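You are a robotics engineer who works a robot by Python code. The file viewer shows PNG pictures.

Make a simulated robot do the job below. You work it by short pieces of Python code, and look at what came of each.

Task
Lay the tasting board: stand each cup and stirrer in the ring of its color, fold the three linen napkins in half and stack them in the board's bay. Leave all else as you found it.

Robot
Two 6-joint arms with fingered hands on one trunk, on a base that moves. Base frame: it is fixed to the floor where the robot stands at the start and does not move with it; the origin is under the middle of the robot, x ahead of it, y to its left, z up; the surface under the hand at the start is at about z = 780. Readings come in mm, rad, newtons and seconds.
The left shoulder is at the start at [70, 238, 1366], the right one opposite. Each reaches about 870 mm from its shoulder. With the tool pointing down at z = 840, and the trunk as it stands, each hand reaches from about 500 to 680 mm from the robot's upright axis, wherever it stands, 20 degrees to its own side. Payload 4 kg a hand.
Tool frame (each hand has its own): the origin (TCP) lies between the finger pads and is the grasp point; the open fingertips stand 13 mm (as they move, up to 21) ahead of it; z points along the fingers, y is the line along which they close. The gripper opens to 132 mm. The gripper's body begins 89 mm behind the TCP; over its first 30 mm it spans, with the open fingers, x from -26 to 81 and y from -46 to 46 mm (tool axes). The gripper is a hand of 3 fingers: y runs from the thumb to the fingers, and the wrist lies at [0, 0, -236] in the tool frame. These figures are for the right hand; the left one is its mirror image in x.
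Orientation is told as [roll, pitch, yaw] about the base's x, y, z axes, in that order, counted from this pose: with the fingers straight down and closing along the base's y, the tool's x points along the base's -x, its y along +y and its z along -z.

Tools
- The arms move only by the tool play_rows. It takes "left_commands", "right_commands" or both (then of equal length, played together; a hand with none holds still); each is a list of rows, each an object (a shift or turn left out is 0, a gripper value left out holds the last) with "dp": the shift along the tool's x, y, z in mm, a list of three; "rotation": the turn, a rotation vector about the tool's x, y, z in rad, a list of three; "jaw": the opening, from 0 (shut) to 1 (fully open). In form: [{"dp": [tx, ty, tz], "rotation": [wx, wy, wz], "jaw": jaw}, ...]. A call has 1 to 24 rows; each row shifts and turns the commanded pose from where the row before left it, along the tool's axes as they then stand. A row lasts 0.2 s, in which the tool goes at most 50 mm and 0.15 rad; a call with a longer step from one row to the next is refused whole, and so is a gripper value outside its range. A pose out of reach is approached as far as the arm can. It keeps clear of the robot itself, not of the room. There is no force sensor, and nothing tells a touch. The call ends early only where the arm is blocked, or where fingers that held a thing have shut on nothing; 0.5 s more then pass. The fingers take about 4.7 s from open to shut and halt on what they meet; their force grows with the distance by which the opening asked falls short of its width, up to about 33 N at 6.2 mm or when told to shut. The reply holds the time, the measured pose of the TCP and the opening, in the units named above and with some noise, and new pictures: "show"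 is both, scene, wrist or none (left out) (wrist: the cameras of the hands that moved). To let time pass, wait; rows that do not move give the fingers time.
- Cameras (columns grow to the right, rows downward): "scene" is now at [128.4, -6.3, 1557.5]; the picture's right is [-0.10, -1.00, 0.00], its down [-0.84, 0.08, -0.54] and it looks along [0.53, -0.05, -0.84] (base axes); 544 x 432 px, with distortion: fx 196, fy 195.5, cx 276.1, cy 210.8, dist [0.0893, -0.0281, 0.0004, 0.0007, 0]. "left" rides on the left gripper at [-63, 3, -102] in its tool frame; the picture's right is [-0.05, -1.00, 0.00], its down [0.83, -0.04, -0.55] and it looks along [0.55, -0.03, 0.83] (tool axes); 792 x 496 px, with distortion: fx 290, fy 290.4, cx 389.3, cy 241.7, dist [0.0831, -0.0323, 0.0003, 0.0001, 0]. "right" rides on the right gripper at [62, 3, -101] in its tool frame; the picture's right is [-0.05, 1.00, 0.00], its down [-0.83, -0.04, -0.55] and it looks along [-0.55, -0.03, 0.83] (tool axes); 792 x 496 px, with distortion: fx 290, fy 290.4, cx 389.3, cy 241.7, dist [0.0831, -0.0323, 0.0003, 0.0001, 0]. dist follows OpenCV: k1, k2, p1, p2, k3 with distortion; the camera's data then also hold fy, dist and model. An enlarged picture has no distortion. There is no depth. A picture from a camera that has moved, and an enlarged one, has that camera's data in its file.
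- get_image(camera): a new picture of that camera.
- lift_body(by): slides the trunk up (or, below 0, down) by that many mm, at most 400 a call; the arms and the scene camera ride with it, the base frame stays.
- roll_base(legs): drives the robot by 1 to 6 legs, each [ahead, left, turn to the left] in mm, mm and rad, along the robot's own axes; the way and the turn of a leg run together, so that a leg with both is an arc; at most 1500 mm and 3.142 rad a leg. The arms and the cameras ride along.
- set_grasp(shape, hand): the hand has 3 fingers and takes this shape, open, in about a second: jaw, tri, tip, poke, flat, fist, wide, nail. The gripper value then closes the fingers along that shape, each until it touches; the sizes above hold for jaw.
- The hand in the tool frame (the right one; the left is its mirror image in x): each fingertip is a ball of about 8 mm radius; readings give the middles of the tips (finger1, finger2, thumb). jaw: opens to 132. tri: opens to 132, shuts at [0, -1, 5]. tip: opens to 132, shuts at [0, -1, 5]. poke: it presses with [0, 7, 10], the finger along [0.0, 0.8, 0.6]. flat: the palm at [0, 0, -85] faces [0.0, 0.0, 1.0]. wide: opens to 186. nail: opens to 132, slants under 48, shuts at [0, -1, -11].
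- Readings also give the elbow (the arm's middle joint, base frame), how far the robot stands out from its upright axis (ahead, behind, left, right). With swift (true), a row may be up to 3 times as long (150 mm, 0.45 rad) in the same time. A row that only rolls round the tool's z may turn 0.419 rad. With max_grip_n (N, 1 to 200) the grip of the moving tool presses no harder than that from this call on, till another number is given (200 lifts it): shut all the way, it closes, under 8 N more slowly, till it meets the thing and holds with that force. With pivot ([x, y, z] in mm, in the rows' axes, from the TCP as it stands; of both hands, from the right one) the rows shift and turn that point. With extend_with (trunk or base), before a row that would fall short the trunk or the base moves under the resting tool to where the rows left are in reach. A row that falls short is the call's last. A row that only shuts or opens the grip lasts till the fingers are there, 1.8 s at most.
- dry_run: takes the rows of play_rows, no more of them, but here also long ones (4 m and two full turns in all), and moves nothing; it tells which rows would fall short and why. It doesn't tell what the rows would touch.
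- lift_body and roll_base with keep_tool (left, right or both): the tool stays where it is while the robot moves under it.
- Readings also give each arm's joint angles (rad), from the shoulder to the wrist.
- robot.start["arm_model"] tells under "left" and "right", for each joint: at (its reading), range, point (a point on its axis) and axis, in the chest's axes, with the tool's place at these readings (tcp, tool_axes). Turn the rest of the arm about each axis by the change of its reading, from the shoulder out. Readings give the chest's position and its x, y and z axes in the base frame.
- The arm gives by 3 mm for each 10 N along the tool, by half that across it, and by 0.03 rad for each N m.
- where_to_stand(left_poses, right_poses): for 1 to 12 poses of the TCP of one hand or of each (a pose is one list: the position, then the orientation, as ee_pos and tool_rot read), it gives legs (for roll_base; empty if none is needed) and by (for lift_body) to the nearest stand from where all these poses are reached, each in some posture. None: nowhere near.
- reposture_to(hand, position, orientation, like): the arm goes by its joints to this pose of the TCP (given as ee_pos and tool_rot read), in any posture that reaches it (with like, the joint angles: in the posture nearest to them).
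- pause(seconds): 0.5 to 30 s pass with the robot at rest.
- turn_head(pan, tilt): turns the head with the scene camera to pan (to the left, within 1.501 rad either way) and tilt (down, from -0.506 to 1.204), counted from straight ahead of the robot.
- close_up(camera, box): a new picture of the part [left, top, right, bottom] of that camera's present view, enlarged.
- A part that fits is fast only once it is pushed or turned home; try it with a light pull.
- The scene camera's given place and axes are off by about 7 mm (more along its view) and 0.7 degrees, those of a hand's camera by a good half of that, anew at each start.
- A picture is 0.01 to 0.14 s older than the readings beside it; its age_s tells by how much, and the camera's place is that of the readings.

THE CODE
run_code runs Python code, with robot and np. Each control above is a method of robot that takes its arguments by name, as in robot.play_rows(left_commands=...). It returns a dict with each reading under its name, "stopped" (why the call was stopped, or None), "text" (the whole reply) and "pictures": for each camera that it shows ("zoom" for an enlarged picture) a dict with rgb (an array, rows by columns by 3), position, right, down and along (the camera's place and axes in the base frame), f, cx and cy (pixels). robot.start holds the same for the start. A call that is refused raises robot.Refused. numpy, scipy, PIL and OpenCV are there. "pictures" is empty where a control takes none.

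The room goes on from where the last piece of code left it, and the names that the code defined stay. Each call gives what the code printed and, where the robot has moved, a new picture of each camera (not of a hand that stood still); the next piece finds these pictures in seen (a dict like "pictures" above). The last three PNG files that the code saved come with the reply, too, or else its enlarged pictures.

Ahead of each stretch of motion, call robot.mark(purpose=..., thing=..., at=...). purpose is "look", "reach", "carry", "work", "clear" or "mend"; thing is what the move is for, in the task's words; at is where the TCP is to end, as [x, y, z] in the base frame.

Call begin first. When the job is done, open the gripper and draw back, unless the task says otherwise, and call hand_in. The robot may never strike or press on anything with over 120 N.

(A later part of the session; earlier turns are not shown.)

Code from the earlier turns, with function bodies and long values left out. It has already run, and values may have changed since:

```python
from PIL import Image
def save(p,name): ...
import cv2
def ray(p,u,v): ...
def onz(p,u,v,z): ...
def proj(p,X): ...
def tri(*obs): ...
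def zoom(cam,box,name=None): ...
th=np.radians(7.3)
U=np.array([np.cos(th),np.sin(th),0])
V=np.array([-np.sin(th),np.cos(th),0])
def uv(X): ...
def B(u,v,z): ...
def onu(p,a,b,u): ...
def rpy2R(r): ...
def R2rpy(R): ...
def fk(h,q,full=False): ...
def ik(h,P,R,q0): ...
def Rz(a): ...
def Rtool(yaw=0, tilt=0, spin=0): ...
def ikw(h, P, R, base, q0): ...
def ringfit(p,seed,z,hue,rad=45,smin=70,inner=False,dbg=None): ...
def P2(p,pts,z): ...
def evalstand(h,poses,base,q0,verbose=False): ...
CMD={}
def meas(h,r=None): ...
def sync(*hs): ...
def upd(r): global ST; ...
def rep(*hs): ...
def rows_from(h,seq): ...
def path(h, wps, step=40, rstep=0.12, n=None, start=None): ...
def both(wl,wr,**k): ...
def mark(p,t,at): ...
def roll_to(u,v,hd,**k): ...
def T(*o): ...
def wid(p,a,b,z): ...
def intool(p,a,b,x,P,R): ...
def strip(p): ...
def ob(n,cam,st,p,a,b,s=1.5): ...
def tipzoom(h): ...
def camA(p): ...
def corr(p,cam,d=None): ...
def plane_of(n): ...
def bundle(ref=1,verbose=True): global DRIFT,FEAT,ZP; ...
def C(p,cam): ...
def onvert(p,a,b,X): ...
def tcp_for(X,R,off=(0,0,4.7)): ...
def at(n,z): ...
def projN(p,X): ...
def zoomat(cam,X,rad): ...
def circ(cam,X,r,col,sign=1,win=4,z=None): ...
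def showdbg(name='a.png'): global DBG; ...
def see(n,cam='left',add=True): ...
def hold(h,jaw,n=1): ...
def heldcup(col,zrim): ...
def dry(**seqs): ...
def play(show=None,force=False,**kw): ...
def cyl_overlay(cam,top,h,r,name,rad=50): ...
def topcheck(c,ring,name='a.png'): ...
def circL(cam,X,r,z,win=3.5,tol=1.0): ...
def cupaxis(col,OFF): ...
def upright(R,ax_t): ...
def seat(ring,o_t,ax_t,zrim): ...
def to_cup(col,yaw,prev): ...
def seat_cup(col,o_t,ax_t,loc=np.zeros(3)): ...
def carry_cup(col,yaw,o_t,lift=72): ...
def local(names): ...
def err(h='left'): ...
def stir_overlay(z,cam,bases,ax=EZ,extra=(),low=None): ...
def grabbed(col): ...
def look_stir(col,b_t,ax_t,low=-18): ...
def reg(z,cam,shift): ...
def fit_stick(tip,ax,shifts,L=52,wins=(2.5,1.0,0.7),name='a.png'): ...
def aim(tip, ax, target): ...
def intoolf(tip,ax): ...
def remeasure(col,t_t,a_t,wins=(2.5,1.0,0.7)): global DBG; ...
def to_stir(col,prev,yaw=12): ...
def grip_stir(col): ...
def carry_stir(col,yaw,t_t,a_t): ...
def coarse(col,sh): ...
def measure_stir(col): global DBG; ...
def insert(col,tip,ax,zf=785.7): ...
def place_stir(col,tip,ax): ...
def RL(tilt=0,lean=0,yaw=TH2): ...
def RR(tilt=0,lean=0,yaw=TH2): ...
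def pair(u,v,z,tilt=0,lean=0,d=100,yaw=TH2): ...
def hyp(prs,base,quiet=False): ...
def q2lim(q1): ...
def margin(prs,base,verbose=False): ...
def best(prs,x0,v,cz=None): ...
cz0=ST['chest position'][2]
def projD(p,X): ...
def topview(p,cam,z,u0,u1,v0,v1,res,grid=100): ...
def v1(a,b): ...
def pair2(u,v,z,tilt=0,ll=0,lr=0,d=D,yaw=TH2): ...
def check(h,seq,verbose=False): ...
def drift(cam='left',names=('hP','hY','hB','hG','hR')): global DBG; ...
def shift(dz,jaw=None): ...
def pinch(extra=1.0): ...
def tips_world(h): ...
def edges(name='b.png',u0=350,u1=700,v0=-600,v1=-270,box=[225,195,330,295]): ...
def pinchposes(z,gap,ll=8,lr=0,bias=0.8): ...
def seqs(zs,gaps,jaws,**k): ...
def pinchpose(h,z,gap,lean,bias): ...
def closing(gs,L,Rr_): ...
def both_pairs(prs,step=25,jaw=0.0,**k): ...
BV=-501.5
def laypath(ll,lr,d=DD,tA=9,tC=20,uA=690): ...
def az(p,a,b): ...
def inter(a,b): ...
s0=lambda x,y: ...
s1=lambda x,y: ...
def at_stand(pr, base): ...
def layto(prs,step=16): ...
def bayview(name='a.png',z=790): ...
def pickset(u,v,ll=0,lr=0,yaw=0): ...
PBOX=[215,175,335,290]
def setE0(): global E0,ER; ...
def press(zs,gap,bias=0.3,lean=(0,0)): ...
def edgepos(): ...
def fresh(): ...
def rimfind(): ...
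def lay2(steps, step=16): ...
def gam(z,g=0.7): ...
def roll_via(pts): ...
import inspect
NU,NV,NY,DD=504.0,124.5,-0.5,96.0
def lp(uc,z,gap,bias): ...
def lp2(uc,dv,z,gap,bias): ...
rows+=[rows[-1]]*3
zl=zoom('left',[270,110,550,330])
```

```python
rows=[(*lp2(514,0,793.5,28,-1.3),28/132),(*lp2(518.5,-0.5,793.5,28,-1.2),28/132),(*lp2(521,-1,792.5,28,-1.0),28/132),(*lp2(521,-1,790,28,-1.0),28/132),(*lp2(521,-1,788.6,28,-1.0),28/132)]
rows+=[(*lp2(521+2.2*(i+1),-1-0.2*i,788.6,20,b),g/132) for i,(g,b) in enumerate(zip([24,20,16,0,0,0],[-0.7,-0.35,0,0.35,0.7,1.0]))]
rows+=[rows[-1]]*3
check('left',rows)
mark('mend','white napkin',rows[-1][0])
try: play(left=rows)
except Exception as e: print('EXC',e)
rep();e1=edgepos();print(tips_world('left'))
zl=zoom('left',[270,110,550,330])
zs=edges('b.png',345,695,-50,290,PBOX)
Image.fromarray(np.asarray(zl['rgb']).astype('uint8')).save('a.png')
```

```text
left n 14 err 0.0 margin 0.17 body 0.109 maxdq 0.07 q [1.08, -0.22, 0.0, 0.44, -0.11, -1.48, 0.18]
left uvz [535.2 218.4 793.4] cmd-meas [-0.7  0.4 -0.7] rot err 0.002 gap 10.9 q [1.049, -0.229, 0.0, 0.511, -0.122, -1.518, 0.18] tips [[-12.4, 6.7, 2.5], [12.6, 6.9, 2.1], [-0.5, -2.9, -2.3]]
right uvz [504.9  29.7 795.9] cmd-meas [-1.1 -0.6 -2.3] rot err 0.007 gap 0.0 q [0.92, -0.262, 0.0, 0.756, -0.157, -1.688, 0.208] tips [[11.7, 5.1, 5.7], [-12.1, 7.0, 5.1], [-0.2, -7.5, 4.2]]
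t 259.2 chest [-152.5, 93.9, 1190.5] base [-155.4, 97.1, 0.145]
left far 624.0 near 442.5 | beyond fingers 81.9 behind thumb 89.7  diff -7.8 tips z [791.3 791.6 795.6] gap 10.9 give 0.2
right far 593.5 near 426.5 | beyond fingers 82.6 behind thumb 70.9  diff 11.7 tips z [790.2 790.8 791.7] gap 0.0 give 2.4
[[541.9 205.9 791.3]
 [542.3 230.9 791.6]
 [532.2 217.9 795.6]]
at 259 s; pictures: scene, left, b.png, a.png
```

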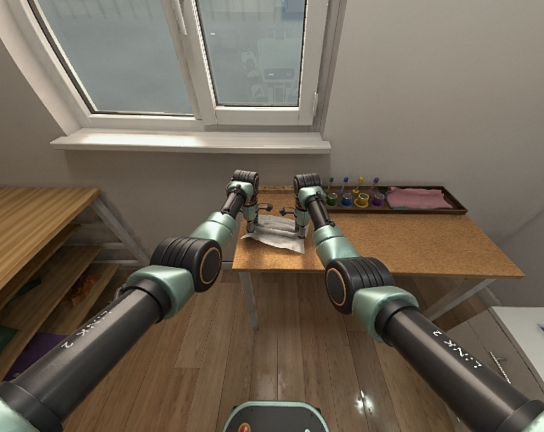

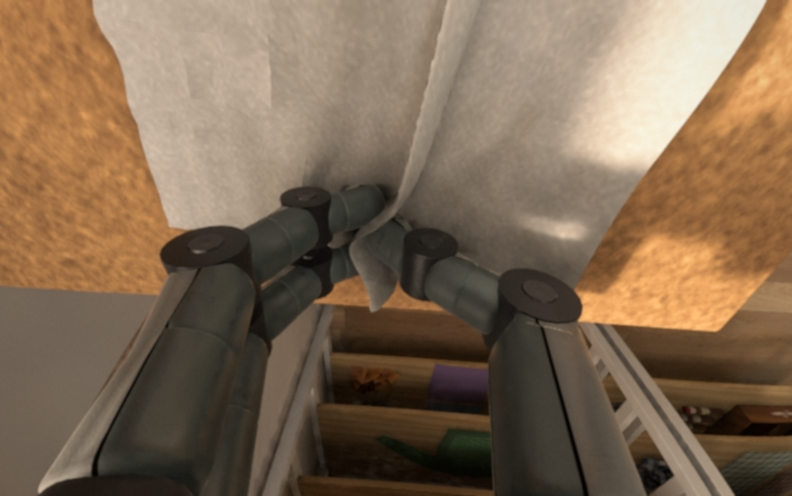

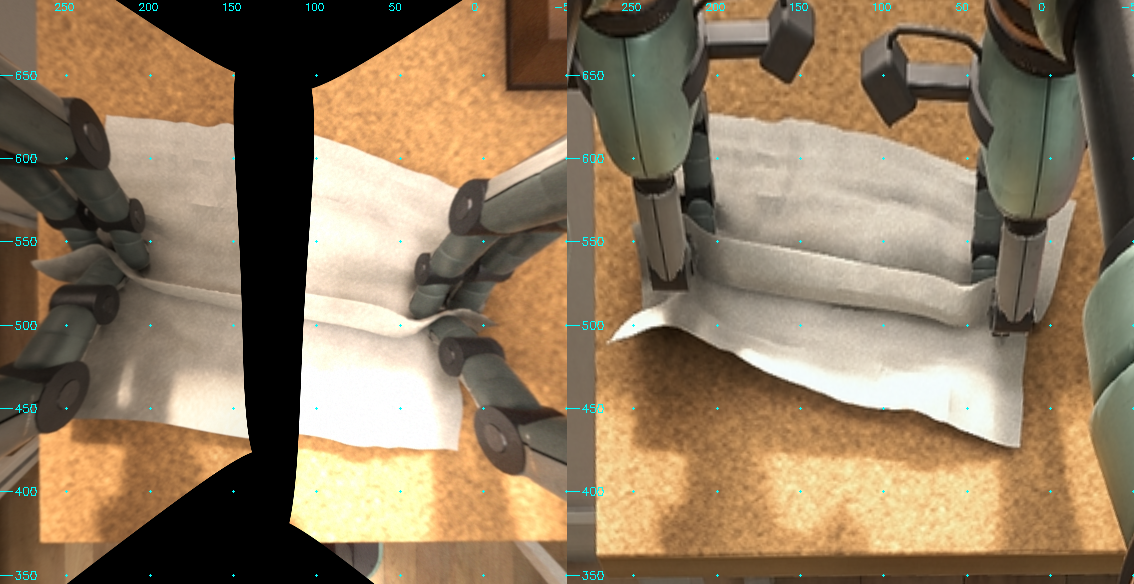

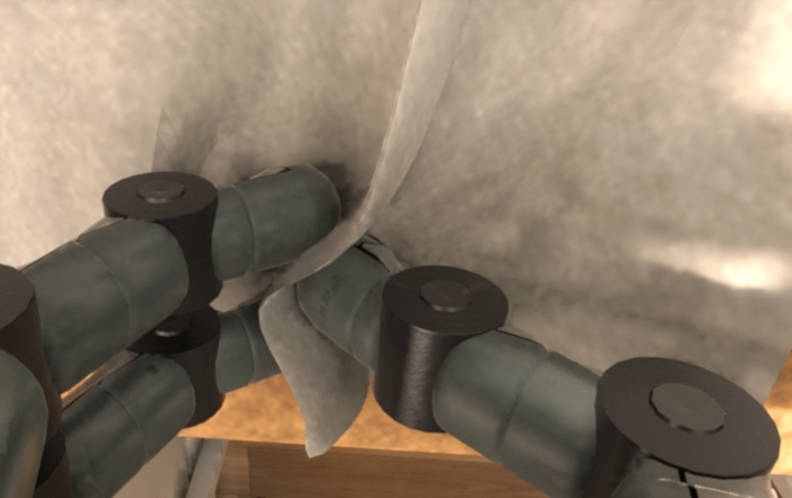

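```python
DD=95.5
def pair3(u,v,z,tilt,ll,lr,yawline,yawh):
    w=Rz(th+np.radians(yawline))[:,1];c=B(u,v,z);return (c+w*DD,RL(tilt,ll,yawh)),(c-w*DD,RR(tilt,lr,yawh))
prs=[pair3(517,124,815,3,1,1,-7,-1),pair3(513,126,845,6,3,2,-2,-0.5),pair3(512,140,888,12,8,5,6,6),at_stand(pair2(730,BV,915,20,15,10,DD),(95,-333,-20))]
sq=both_pairs(prs,step=18)
for h in sq: check(h,sq[h])
mark('work','white napkin',prs[-1][1][0])
try: play(**sq)
except Exception as e: print('EXC',e)
rep()
zs=zoom('scene',[215,160,335,280]);Image.fromarray(np.asarray(zs['rgb']).astype('uint8')).save('a.png')
```

```text
left n 10 err 0.0 margin 0.13 body 0.059 maxdq 0.18 q [0.58, -0.17, 0.0, 1.71, -0.05, -1.87, 0.36]
right n 10 err 0.0 margin 0.10 body 0.020 maxdq 0.12 q [0.94, -0.3, 0.0, 1.03, 0.05, -1.67, -0.17]
left uvz [476.2 275.1 915.3] cmd-meas [-0.5 -0.1 -0.3] rot err 0.007 gap 8.6 q [0.583, -0.175, 0.0, 1.721, -0.051, -1.887, 0.361] tips [[-12.3, 6.6, 3.2], [12.3, 7.3, 2.6], [0.1, -2.7, -1.0]]
right uvz [546.9  97.8 914.6] cmd-meas [ 0.2 -0.   0.4] rot err 0.003 gap 0.0 q [0.923, -0.3, 0.0, 1.065, 0.049, -1.688, -0.178] tips [[12.4, 4.2, 5.6], [-12.0, 5.9, 5.1], [-0.5, -7.2, 2.5]]
t 262.4 chest [-152.4, 94.2, 1190.5] base [-155.4, 97.1, 0.145]
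at 263 s; pictures: scene, right, left, a.png
```

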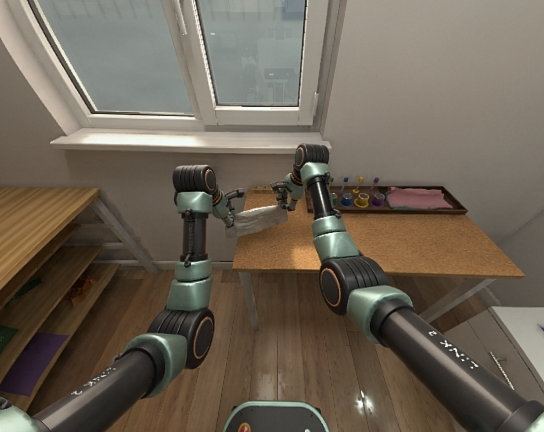

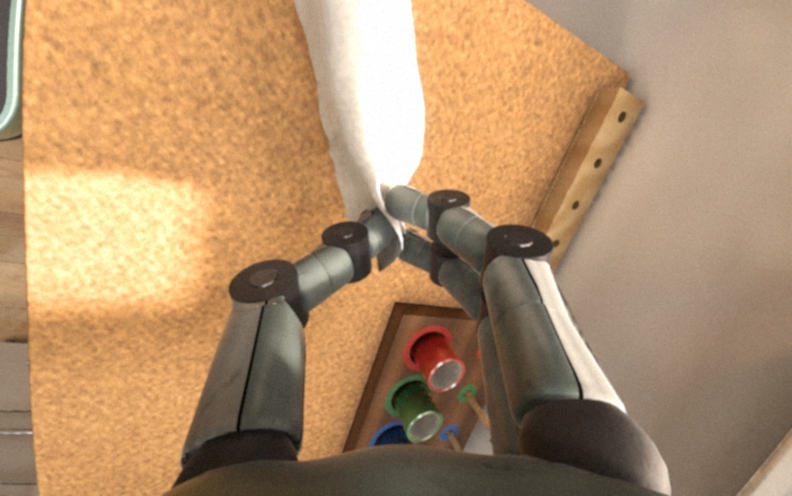

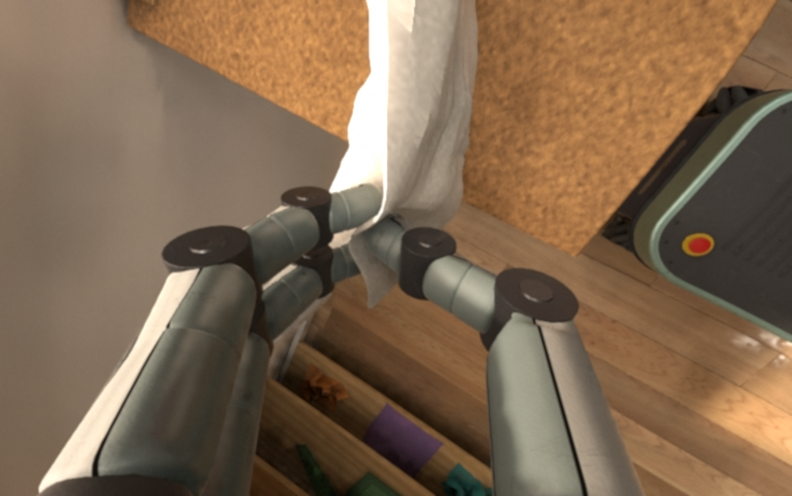

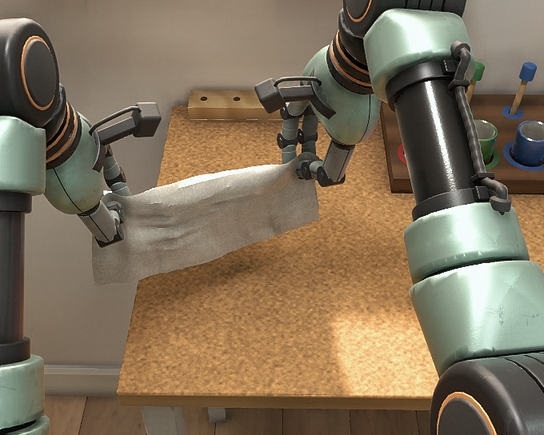

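```python
mark('carry','white napkin',B(573,-535,915))
r=roll_via([(-62,-272,-20)]);print(r['stopped']);rep()
zs=zoom('scene',[205,140,345,280]);Image.fromarray(np.asarray(zs['rgb']).astype('uint8')).save('a.png')
```

```text
base [ -59.2 -277.3    0. ] -20.592620847035104
None
left uvz [ 576.8 -347.4  915.5] cmd-meas [0. 0. 0.] rot err 0.000 gap 8.3 q [0.578, -0.178, 0.0, 1.726, -0.058, -1.881, 0.36] tips [[-12.5, 6.1, 3.1], [12.3, 7.3, 2.6], [0.1, -2.7, -1.0]]
right uvz [ 578.7 -538.3  914.9] cmd-meas [0. 0. 0.] rot err 0.000 gap 0.0 q [0.925, -0.3, 0.0, 1.065, 0.049, -1.688, -0.178] tips [[12.4, 4.2, 5.6], [-12.0, 5.9, 5.1], [-0.5, -7.2, 2.5]]
t 265.7 chest [-20.1, -281.4, 1190.5] base [-23.5, -282.6, -0.232]
at 266 s; pictures: scene, right, left, a.png
```

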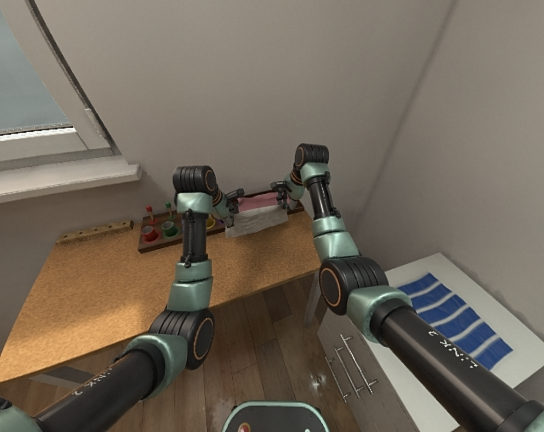

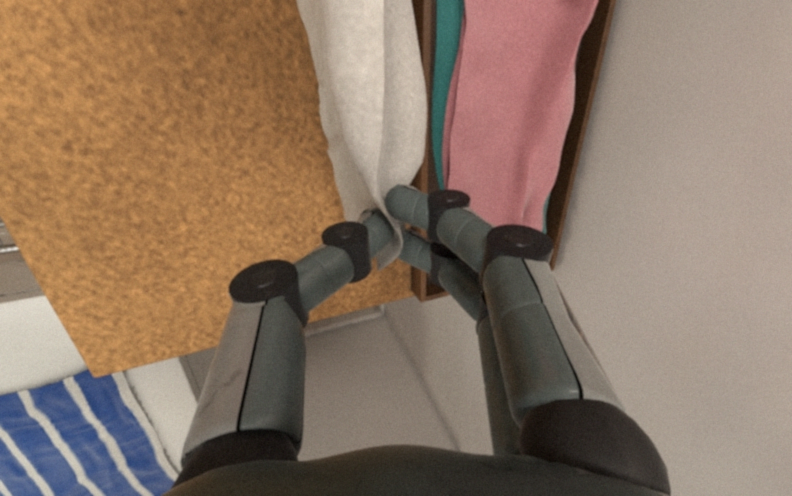

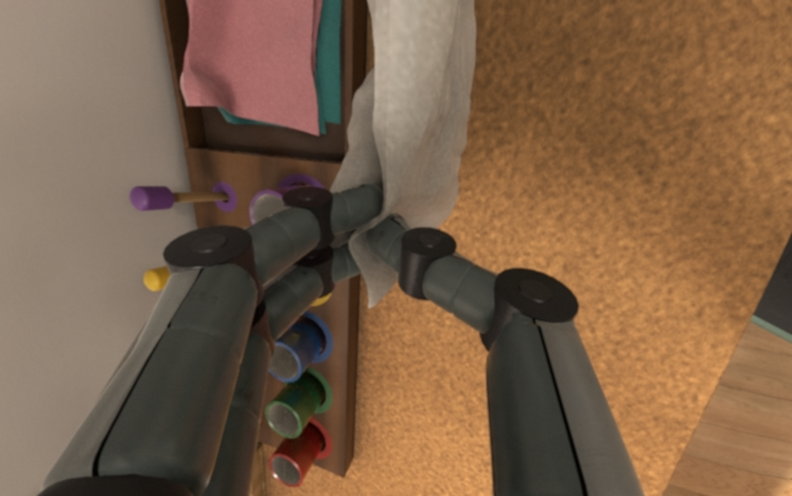

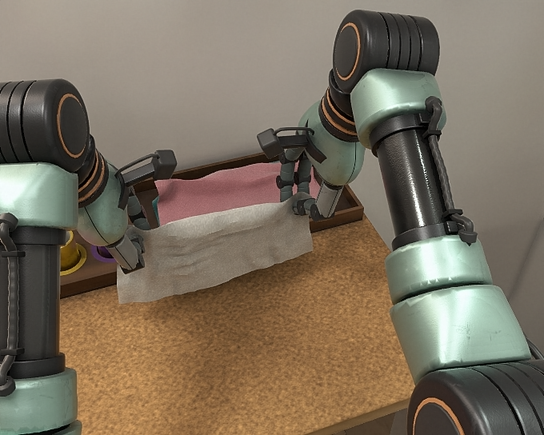

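```python
L=robot.get_image(camera='left')['pictures']['left'];Rr_=robot.get_image(camera='right')['pictures']['right']
a,b=[topview(p,cm,804.4,620,860,-700,-290,0.55,20) for p,cm in ((L,'left'),(Rr_,'right'))]
Image.fromarray(np.vstack([a,b])).save('b.png')
zs=zoom('scene',[218,180,298,244]);Image.fromarray(np.asarray(zs['rgb']).astype('uint8')).resize((1088,870),Image.LANCZOS).save('a.png')
print(np.asarray(zs['rgb']).shape)
for h in CMD: print(tips_world(h))
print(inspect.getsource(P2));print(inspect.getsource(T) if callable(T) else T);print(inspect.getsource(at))
```

```text
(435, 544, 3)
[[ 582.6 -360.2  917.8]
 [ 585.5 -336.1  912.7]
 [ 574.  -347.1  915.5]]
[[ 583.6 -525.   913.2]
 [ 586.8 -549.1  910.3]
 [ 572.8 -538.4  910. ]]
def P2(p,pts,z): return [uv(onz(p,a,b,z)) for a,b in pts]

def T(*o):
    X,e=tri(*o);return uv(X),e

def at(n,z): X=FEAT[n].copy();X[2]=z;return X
at 266 s; pictures: b.png, a.png
```

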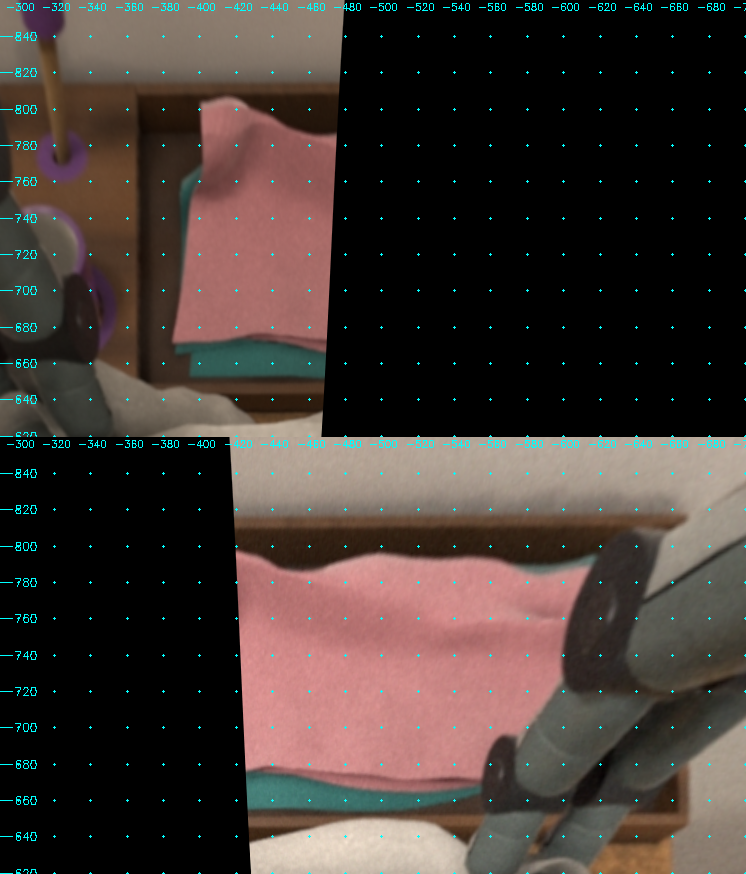

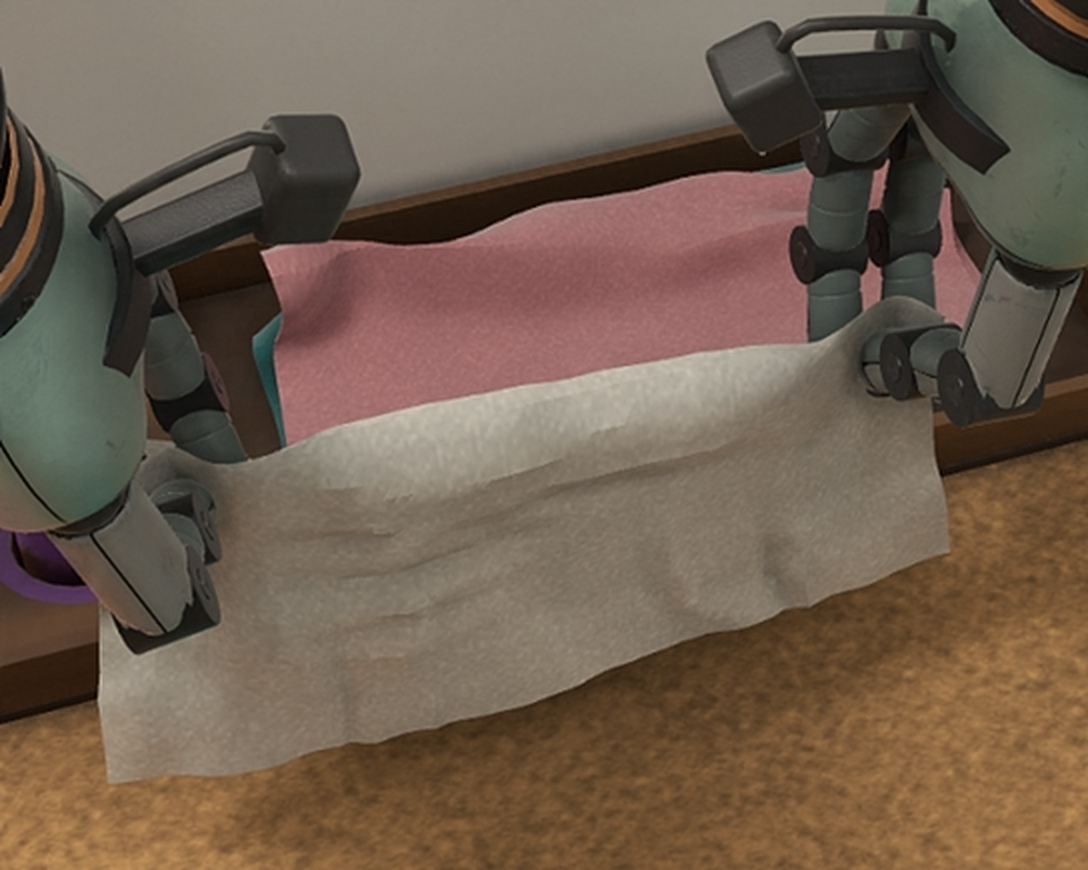

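```python
ps=C(zs,'scene')
def ray(p,x,y):
    d=np.array(p['along'])+np.array(p['right'])*(x-p['cx'])/p['f']+np.array(p['down'])*(y-p['cy'])/p['f'];return np.array(p['position']),d
def onu(p,x,y,u):
    o,d=ray(p,x,y);t=(u-o@U)/(d@U);return uv(o+t*d)
for n,(x,y) in dict(BL=(108,782),Bm=(520,700),BR=(950,552),crestL=(160,440),crestR=(890,297),crestM=(560,383)).items():
    print(n,[onu(ps,x/2,y/2,u) for u in (550,560,570,580)])
# wrist views: near-layer's lower edge
for h,pic,pts in (('left',L,[(476,20),(462,190),(440,225),(335,185),(350,130),(372,75)]),('right',Rr_,[(297,5),(320,110),(345,215),(412,5),(425,120)])):
    for x,y in pts: print(h,(x,y),[P2(C(pic,h),[(x,y)],z)[0] for z in (830,845)])
```

```text
BL [array([ 550. , -313.1,  851.9]), array([ 560. , -312.8,  840.3]), array([ 570. , -312.4,  828.6]), array([ 580. , -312.1,  817. ])]
Bm [array([ 550. , -422.2,  840.6]), array([ 560. , -424.2,  828.7]), array([ 570. , -426.3,  816.9]), array([ 580. , -428.3,  805. ])]
BR [array([ 550. , -547.4,  853.9]), array([ 560. , -552.1,  842.3]), array([ 570. , -556.8,  830.7]), array([ 580. , -561.5,  819.1])]
crestL [array([ 550. , -344.5,  964.1]), array([ 560. , -344.8,  954.9]), array([ 570. , -345.2,  945.7]), array([ 580. , -345.5,  936.5])]
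crestR [array([ 550. , -526.3,  954.2]), array([ 560. , -530.5,  944.8]), array([ 570. , -534.8,  935.3]), array([ 580. , -539. ,  925.9])]
crestM [array([ 550., -440.,  952.]), array([ 560. , -442.4,  942.5]), array([ 570. , -444.8,  933. ]), array([ 580. , -447.2,  923.5])]
left (476, 20) [array([ 558.9, -448.4,  830. ]), array([ 557.3, -443.1,  845. ])]
left (462, 190) [array([ 553.7, -358.3,  830. ]), array([ 552.4, -360.2,  845. ])]
left (440, 225) [array([ 564.6, -333.8,  830. ]), array([ 562.5, -337.7,  845. ])]
left (335, 185) [array([ 643.5, -352.1,  830. ]), array([ 635.1, -354.5,  845. ])]
left (350, 130) [array([ 632.3, -390. ,  830. ]), array([ 624.8, -389.4,  845. ])]
left (372, 75) [array([ 617.8, -422.7,  830. ]), array([ 611.5, -419.5,  845. ])]
right (297, 5) [array([ 559.9, -436.3,  830. ]), array([ 558.4, -440.4,  845. ])]
right (320, 110) [array([ 565.5, -487.8,  830. ]), array([ 563.6, -488.1,  845. ])]
right (345, 215) [array([ 574.5, -557. ,  830. ]), array([ 571.9, -552. ,  845. ])]
right (412, 5) [array([ 627.2, -432.2,  830. ]), array([ 620.6, -436.6,  845. ])]
right (425, 120) [array([ 637. , -496.2,  830. ]), array([ 629.7, -495.8,  845. ])]
at 266 s; pictures: none, as the robot has not moved
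```

```python
print({k:(v if k!='rgb' else 0) for k,v in C(L,'left').items()}); print({k:(v if k!='rgb' else 0) for k,v in ps.items()})
OU,OV=-10,-12;BV2=-516.5;BS=(88,-333,-21)
prs=[pair2(675,BV2,862,10,15,10,DD),pair2(715,BV2,852,16,15,10,DD),pair2(755,BV2,842,22,15,10,DD),pair2(756,BV2,828,23,15,10,DD),pair2(775,BV2,850,23,15,10,DD)]
print(margin(prs,(*BS,cz0),True))
```

```text
{'position': array([ 582.4, -310.8, 1018.4]), 'right': array([-0.9, -0.2, -0.3]), 'down': array([-0.3,  0.9,  0.3]), 'along': array([ 0.3,  0.4, -0.9]), 'f': 290.0, 'cx': 389.3, 'cy': 241.7, 'fy': 290.4, 'dist': array([ 0.1, -0. ,  0. ,  0. ,  0. ]), 'model': 'radial', 'age_s': 0.02, 'rgb': 0}
{'position': array([ 125.9, -315. , 1393.4]), 'right': array([-0.2, -1. ,  0. ]), 'down': array([-0.7,  0.2, -0.7]), 'along': array([ 0.7, -0.2, -0.7]), 'f': 1332.7, 'cx': 393.6, 'cy': 209.5, 'age_s': 0.033, 'rgb': 0}
left [ 673.5 -421.   862. ] [0.49, -0.22, 0.0, 1.7, -0.04, -1.92, 0.42] -0.006
right [ 676.5 -612.   862. ] [0.86, -0.27, 0.0, 1.03, 0.03, -1.78, -0.19] 0.04
left [ 713.5 -421.   852. ] [0.51, -0.18, 0.0, 1.61, -0.04, -1.77, 0.39] 0.036
right [ 716.5 -612.   852. ] [0.92, -0.26, 0.0, 0.88, 0.07, -1.58, -0.21] 0.06
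left [ 753.5 -421.   842. ] [0.53, -0.15, 0.0, 1.51, -0.05, -1.6, 0.37] 0.074
right [ 756.5 -612.   842. ] [1.01, -0.25, 0.0, 0.66, 0.11, -1.34, -0.23] 0.077
left [ 754.5 -421.   828. ] [0.51, -0.15, 0.0, 1.5, -0.05, -1.55, 0.36] 0.066
right [ 757.5 -612.   828. ] [0.99, -0.25, 0.0, 0.65, 0.12, -1.3, -0.24] 0.074
left [ 773.5 -421.   850. ] [0.59, -0.13, 0.0, 1.45, -0.03, -1.57, 0.37] 0.112
right [ 776.5 -612.   850. ] [1.16, -0.25, 0.0, 0.39, 0.15, -1.2, -0.24] 0.009
-0.00568770330941853
at 266 s; pictures: none, as the robot has not moved
```

```python
def ray(p,u,v):
    x,y=(u-p['cx'])/p['f'],(v-p['cy'])/p.get('fy',p['f'])
    if 'dist' in p:
        x,y=cv2.undistortPointsIter(np.array([[[x,y]]],float),np.eye(3),np.array(p['dist'],float),None,None,(cv2.TERM_CRITERIA_COUNT,40,0))[0,0]
    d=np.array(p['along'])+np.array(p['right'])*x+np.array(p['down'])*y
    return np.array(p['position']),d/np.linalg.norm(d)
pl=C(L,'left');X=onz(pl,100,400,800);print('ray test',projD(pl,X))
BS=(90,-333,-21)
pr=at_stand(pair2(682,BV2,862,11,15,10,DD),BS);print(uv(pr[0][0]),uv(pr[1][0]),margin([pair2(682,BV2,862,11,15,10,DD)],(*BS,cz0)))
sq=both_pairs([pr],step=20)
for h in sq: check(h,sq[h])
mark('carry','white napkin',B(682,BV2-DD,862))
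play(**sq);rep()
r=roll_via([BS]);print(r['stopped']);rep()
zs=zoom('scene',[215,170,335,280]);Image.fromarray(np.asarray(zs['rgb']).astype('uint8')).resize((1088,998),Image.LANCZOS).save('a.png')
```

```text
ray test [100. 400.]
[ 531.9 -361.1  862. ] [ 536.3 -552.1  862. ] -0.0028603027413538133
left n 5 err 0.0 margin 0.11 body -0.007 maxdq 0.02 q [0.5, -0.22, 0.0, 1.68, -0.05, -1.9, 0.41]
right n 5 err 0.0 margin 0.11 body 0.031 maxdq 0.03 q [0.87, -0.27, 0.0, 1.02, 0.04, -1.76, -0.2]
DRY: left hand would fall short: row 5 (row 5: the arm would meet the robot's body; short by 6.0 mm and 0.017 rad; the last pose is in reach with the trunk moved by 200.0 mm; with extend_with the robot looks for a place from which the rows are in reach)
left fingertips at the last pose, as now bent (base frame): [[581.0, -302.0, 863.0], [580.0, -279.0, 857.0], [570.0, -291.0, 862.0]]
right fingertips at the last pose, as now bent (base frame): [[605.0, -467.0, 860.0], [611.0, -490.0, 856.0], [595.0, 
Traceback (most recent call last):
  File "code131", line 13, in <module>
    play(**sq);rep()
    ~~~~^^^^^^
  File "code29", line 12, in play
    if not force: assert dry(**seqs)
                         ~~~^^^^^^^^
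AssertionError
at 266 s; pictures: scene
```

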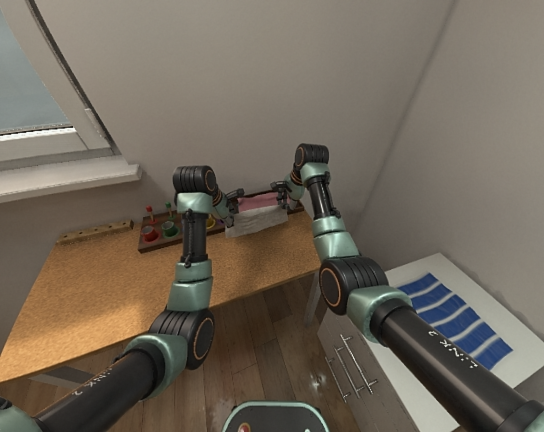

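```python
BS=(87,-334,-21)
pr=at_stand(pair2(688,BV2,862,12,15,10,DD),BS);print(uv(pr[0][0]),uv(pr[1][0]),margin([pair2(688,BV2,862,12,15,10,DD)],(*BS,cz0)))
sq=both_pairs([pr],step=20)
for h in sq: check(h,sq[h])
mark('carry','white napkin',B(688,BV2-DD,862))
play(**sq);rep()
r=roll_via([BS]);print(r['stopped']);rep()
zs=zoom('scene',[215,170,335,280]);Image.fromarray(np.asarray(zs['rgb']).astype('uint8')).resize((1088,998),Image.LANCZOS).save('a.png')
```

```text
[ 540.9 -360.1  862. ] [ 545.2 -551.   862. ] 0.013751676353558335
left n 5 err 0.0 margin 0.13 body 0.009 maxdq 0.02 q [0.51, -0.21, 0.0, 1.67, -0.04, -1.88, 0.41]
right n 5 err 0.0 margin 0.11 body 0.031 maxdq 0.04 q [0.89, -0.27, 0.0, 0.99, 0.04, -1.72, -0.2]
left uvz [ 540.5 -360.7  861.6] cmd-meas [0.3 0.6 0.4] rot err 0.002 gap 8.3 q [0.497, -0.216, 0.0, 1.684, -0.047, -1.885, 0.405] tips [[-12.5, 6.1, 3.1], [12.3, 7.3, 2.6], [0.1, -2.7, -1.0]]
right uvz [ 545.1 -551.   862. ] cmd-meas [0.1 0.  0. ] rot err 0.002 gap 0.0 q [0.874, -0.267, 0.0, 1.021, 0.042, -1.737, -0.195] tips [[12.4, 4.2, 5.6], [-12.0, 5.9, 5.1], [-0.5, -7.2, 2.5]]
t 267.0 chest [-20.3, -281.8, 1190.5] base [-23.5, -282.6, -0.232]
base [  90.1 -333.2    0. ] -20.764508185574346
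None
left uvz [ 688.  -421.9  861.6] cmd-meas [0. 0. 0.] rot err 0.000 gap 8.3 q [0.499, -0.216, 0.0, 1.686, -0.047, -1.887, 0.405] tips [[-12.5, 6.1, 3.1], [12.3, 7.3, 2.6], [0.1, -2.7, -1.0]]
right uvz [ 691.3 -612.5  861.7] cmd-meas [0. 0. 0.] rot err 0.000 gap 0.0 q [0.874, -0.269, 0.0, 1.021, 0.042, -1.737, -0.195] tips [[12.4, 4.2, 5.6], [-12.0, 5.9, 5.1], [-0.5, -7.2, 2.5]]
t 275.2 chest [133.9, -319.8, 1190.5] base [131.7, -319.1, -0.235]
at 275 s; pictures: scene, right, left, a.png
```

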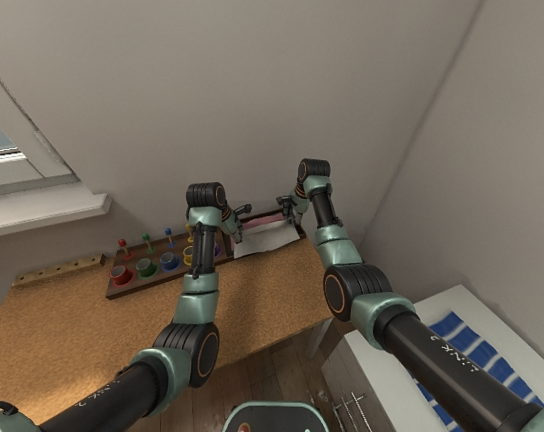

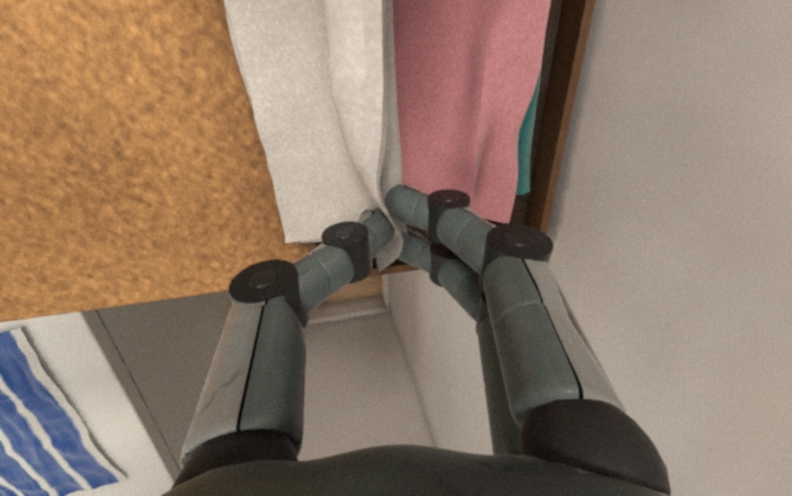

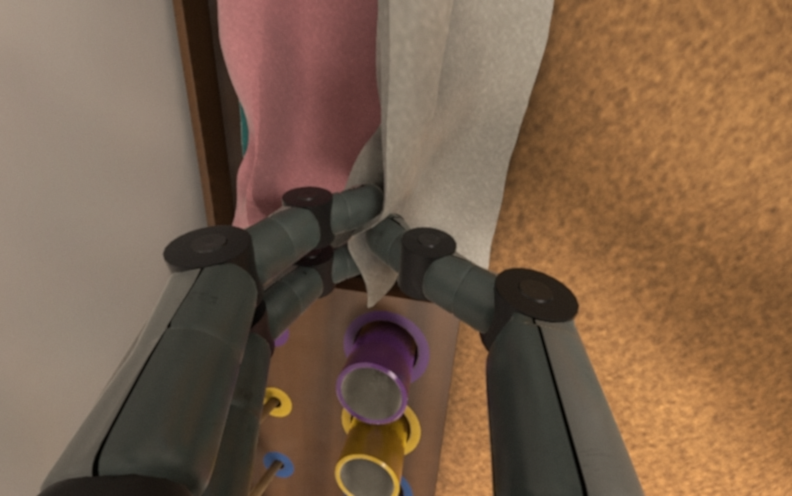

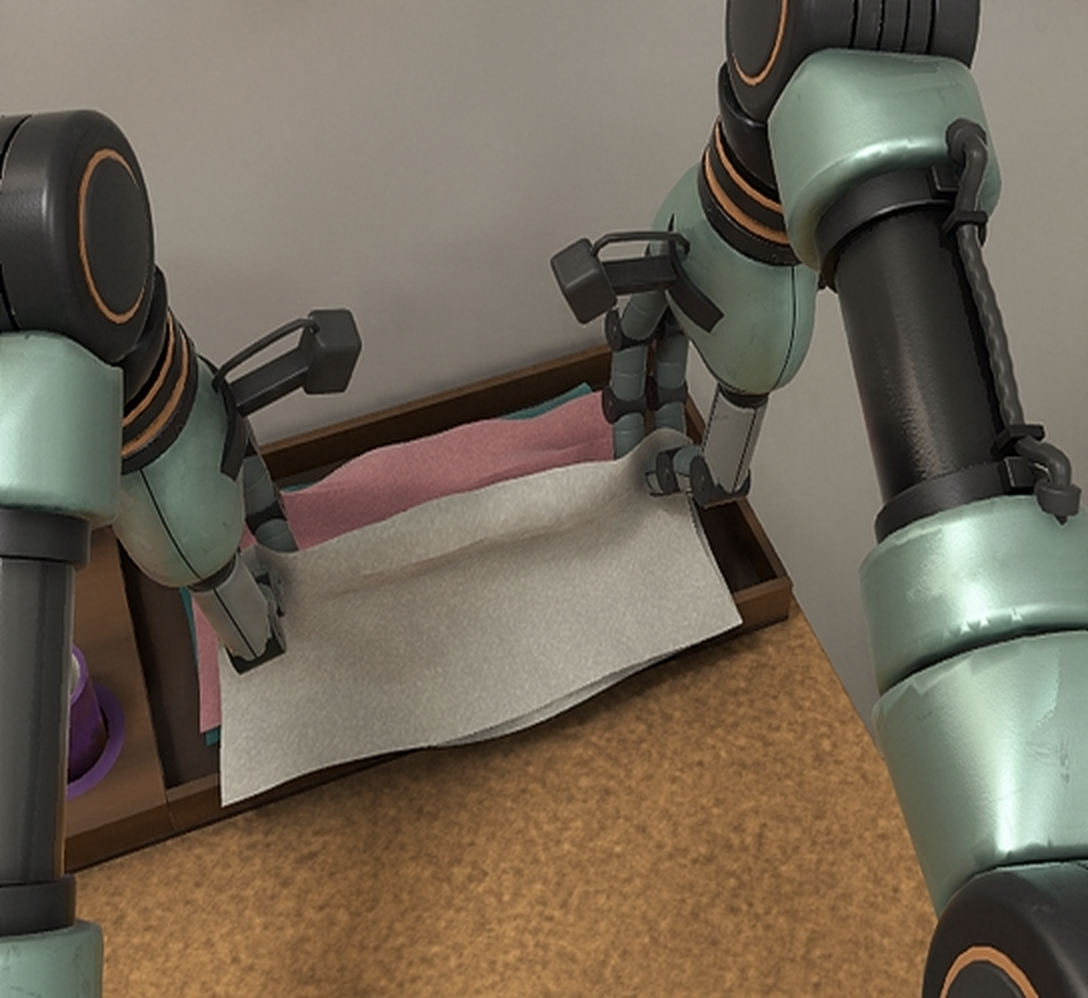

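```python
zl=zoom('left',[290,60,560,330]);Image.fromarray(np.asarray(zl['rgb']).astype('uint8')).save('l.png')
z2=zoom('scene',[226,222,270,266]);Image.fromarray(np.asarray(z2['rgb']).astype('uint8')).resize((870,870),Image.LANCZOS).save('a.png')
L=robot.get_image(camera='left')['pictures']['left'];Rr_=robot.get_image(camera='right')['pictures']['right']
a,b,c=[topview(p,cm,806,600,840,-700,-300,0.55,20) for p,cm in ((L,'left'),(Rr_,'right'),(zs,'scene'))]
w=a.shape[1]//2;Image.fromarray(np.vstack([np.hstack([a[:,:w],b[:,w:]]),c])).save('b.png')
c_,r_,n_,_,_=circ('left',at('rP',842)+B(OU,OV,0),17.5,'P',1,win=6);print(uv(c_),r_,n_)
```

```text
[ 690.9 -323.9  842. ] 17.382867034501082 90
at 275 s; pictures: l.png, a.png, b.png
```

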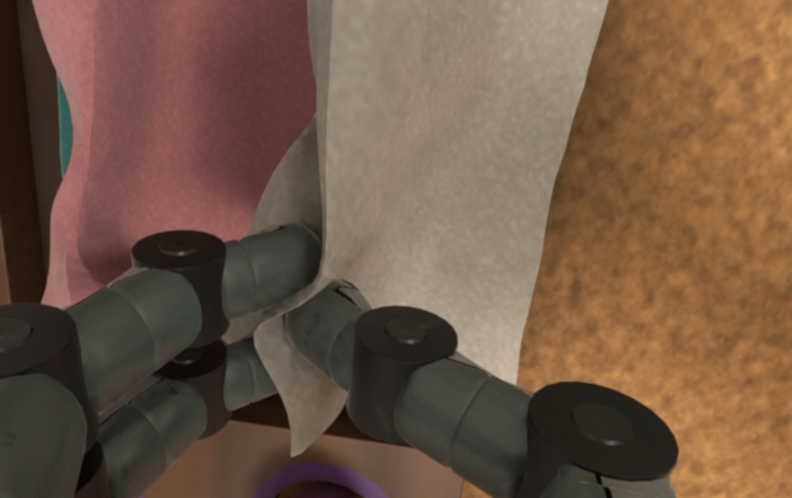

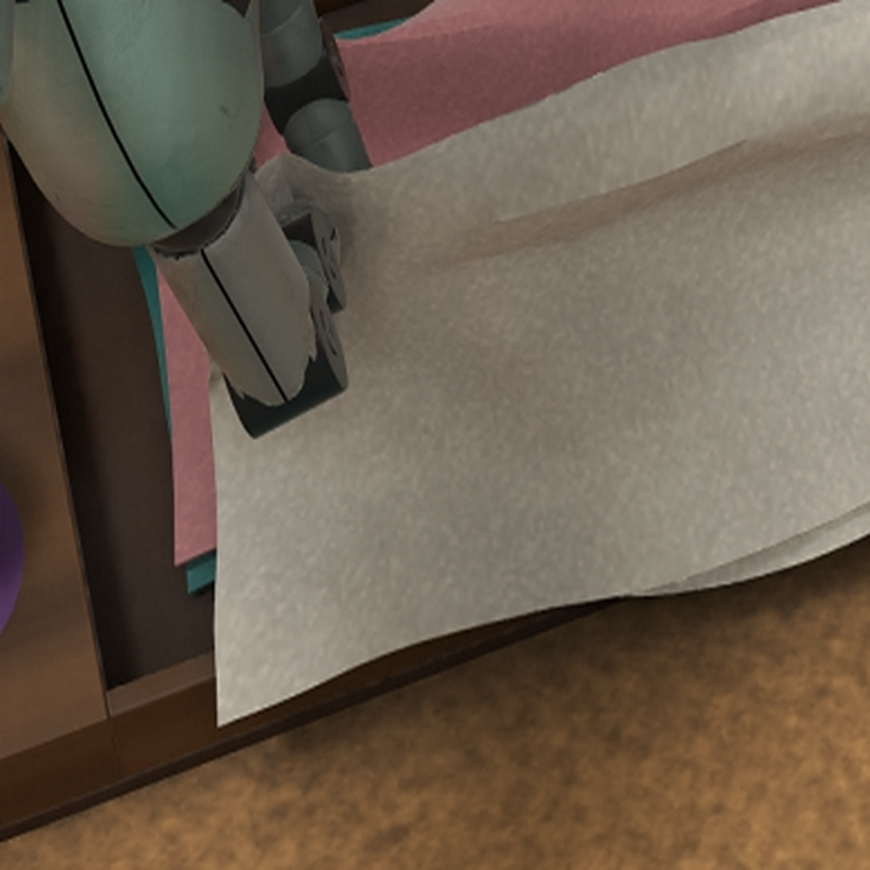

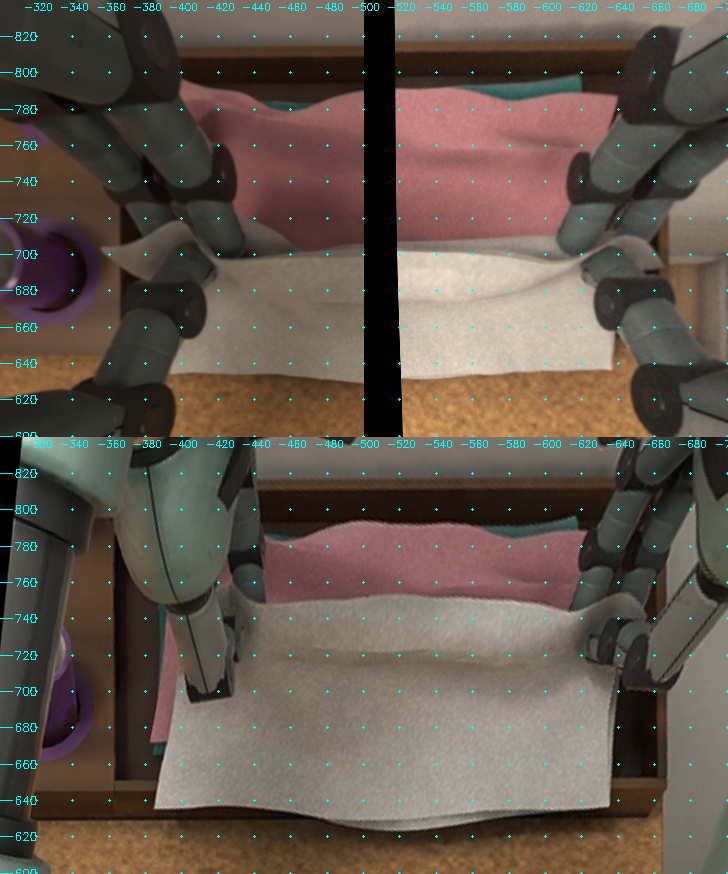

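```python
LOFF=ROFF=0;BV2=-517.3
mark('carry','white napkin',B(750,BV2-DD,827))
lay2([(706,707,840,9,16),(722,722,826,6,20),(738,737,824,5,22),(751,750,826,5,23)],step=12)
zs=bayview('b.png',803)
z2=zoom('scene',[222,200,312,266]);Image.fromarray(np.asarray(z2['rgb']).astype('uint8')).resize((1088,798),Image.LANCZOS).save('a.png')
```

```text
left n 8 err 0.0 margin 0.14 body 0.025 maxdq 0.08 q [0.72, -0.07, 0.0, 1.21, 0.15, -1.74, 0.45]
right n 8 err 0.0 margin 0.14 body 0.051 maxdq 0.07 q [0.94, -0.25, 0.0, 0.74, 0.11, -1.34, -0.25]
left uvz [ 751.  -421.7  825.9] cmd-meas [ 0.  -0.1  0.1] rot err 0.005 gap 8.0 q [0.716, -0.077, 0.0, 1.227, 0.147, -1.754, 0.454] tips [[-12.5, 6.1, 3.1], [12.3, 7.3, 2.6], [0.1, -2.7, -1.0]]
right uvz [ 750.  -612.8  826.4] cmd-meas [-0.  -0.  -0.4] rot err 0.002 gap 0.0 q [0.916, -0.253, 0.0, 0.791, 0.099, -1.361, -0.246] tips [[12.4, 4.2, 5.6], [-12.0, 5.9, 5.1], [-0.5, -7.2, 2.5]]
t 277.2 chest [133.9, -319.6, 1190.5] base [131.5, -319.0, -0.235]
at 277 s; pictures: scene, right, left, b.png, a.png
```

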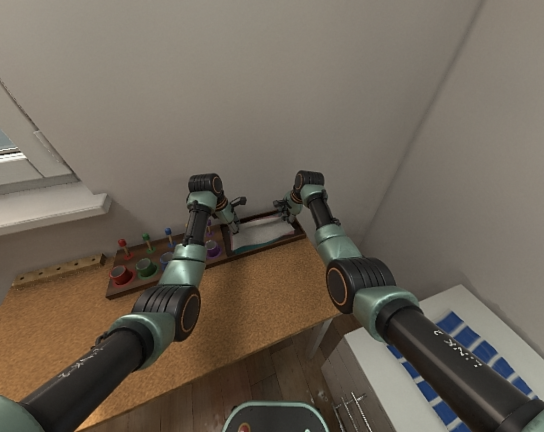

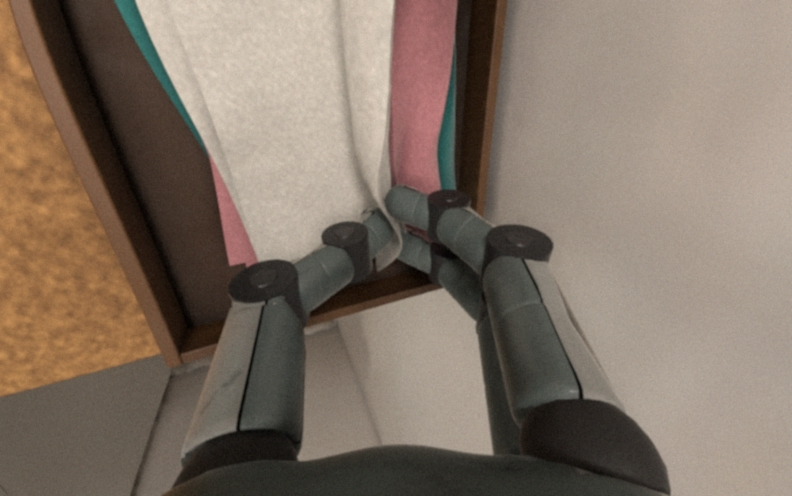

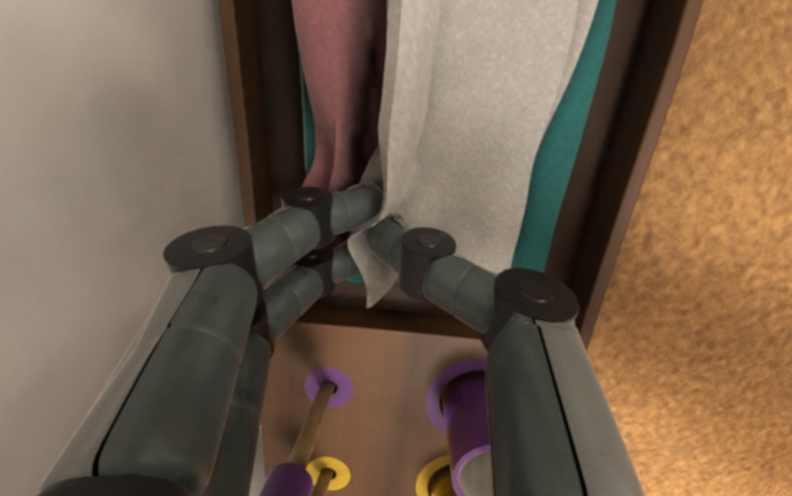

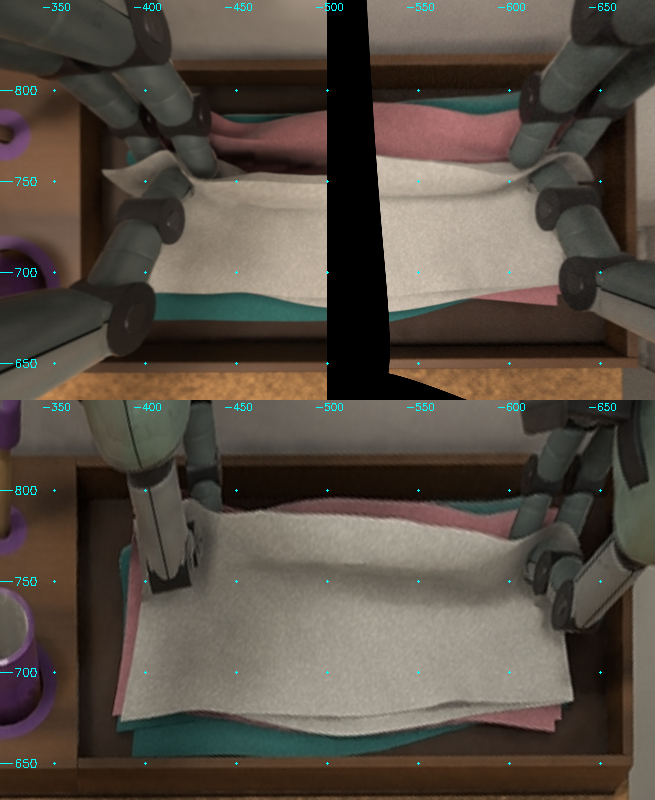

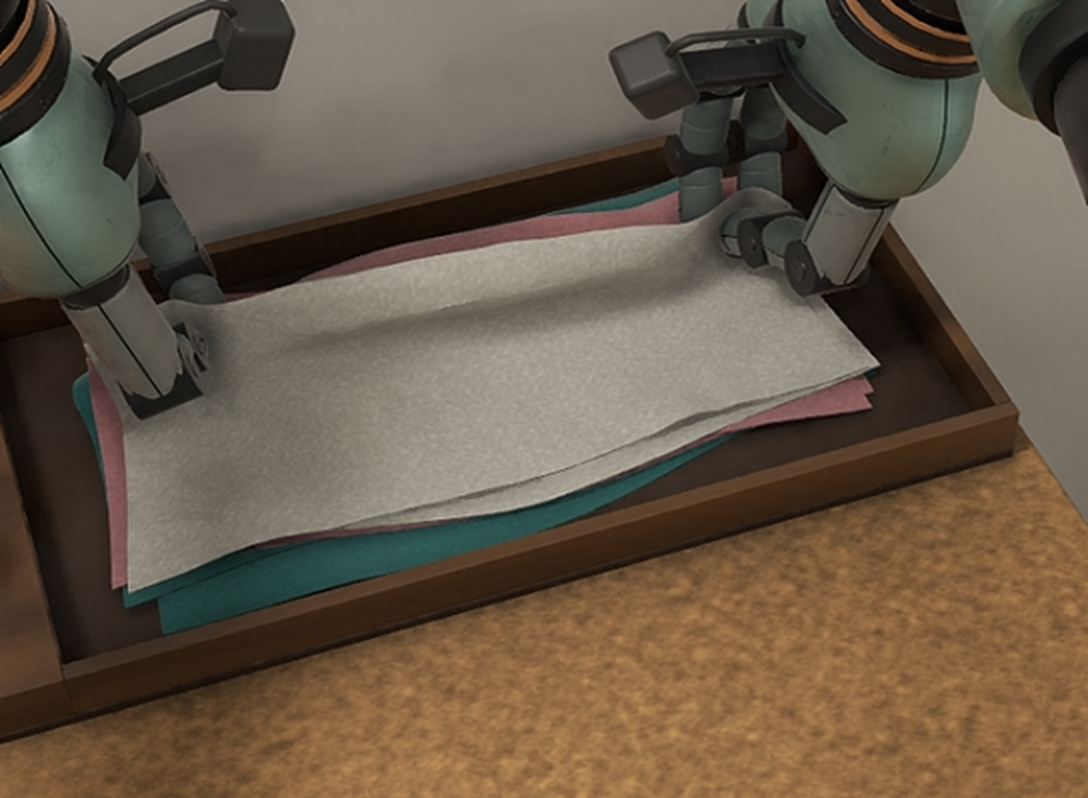

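```python
n=8;wl=[];wr=[]
for i in range(n):
    s=max(0,i)/(n-1)
    wl.append((B(751+15*s,BV2+DD,826+11*s),RL(5+15*s,15),44/132))
    wr.append((B(750+18*s,BV2-DD,826+11*s),RR(23,10),44/132))
check('left',wl);check('right',wr)
mark('clear','white napkin',wr[-1][0])
try: play(left=wl,right=wr)
except Exception as e: print('EXC',e)
rep()
zs=bayview('b.png',800)
z2=zoom('scene',[222,200,312,266]);Image.fromarray(np.asarray(z2['rgb']).astype('uint8')).resize((1088,798),Image.LANCZOS).save('a.png')
```

```text
left n 8 err 0.0 margin 0.27 body 0.115 maxdq 0.04 q [0.59, -0.13, 0.0, 1.42, -0.01, -1.59, 0.38]
right n 8 err 0.0 margin 0.15 body 0.077 maxdq 0.05 q [1.07, -0.25, 0.0, 0.53, 0.13, -1.25, -0.24]
left uvz [ 765.7 -421.5  837.4] cmd-meas [ 0.3 -0.3 -0.4] rot err 0.001 gap 44.2 q [0.583, -0.129, 0.0, 1.445, -0.009, -1.606, 0.379] tips [[-12.1, 30.7, 5.1], [12.6, 29.2, 5.2], [0.1, -30.7, 3.9]]
right uvz [ 769.  -613.   837.2] cmd-meas [-1.   0.2 -0.2] rot err 0.004 gap 44.2 q [1.042, -0.25, 0.0, 0.592, 0.122, -1.281, -0.237] tips [[12.4, 29.5, 5.0], [-12.1, 30.3, 4.7], [0.1, -30.9, 3.6]]
t 279.9 chest [133.8, -319.7, 1190.5] base [131.5, -319.0, -0.235]
at 280 s; pictures: scene, right, left, b.png, a.png
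```

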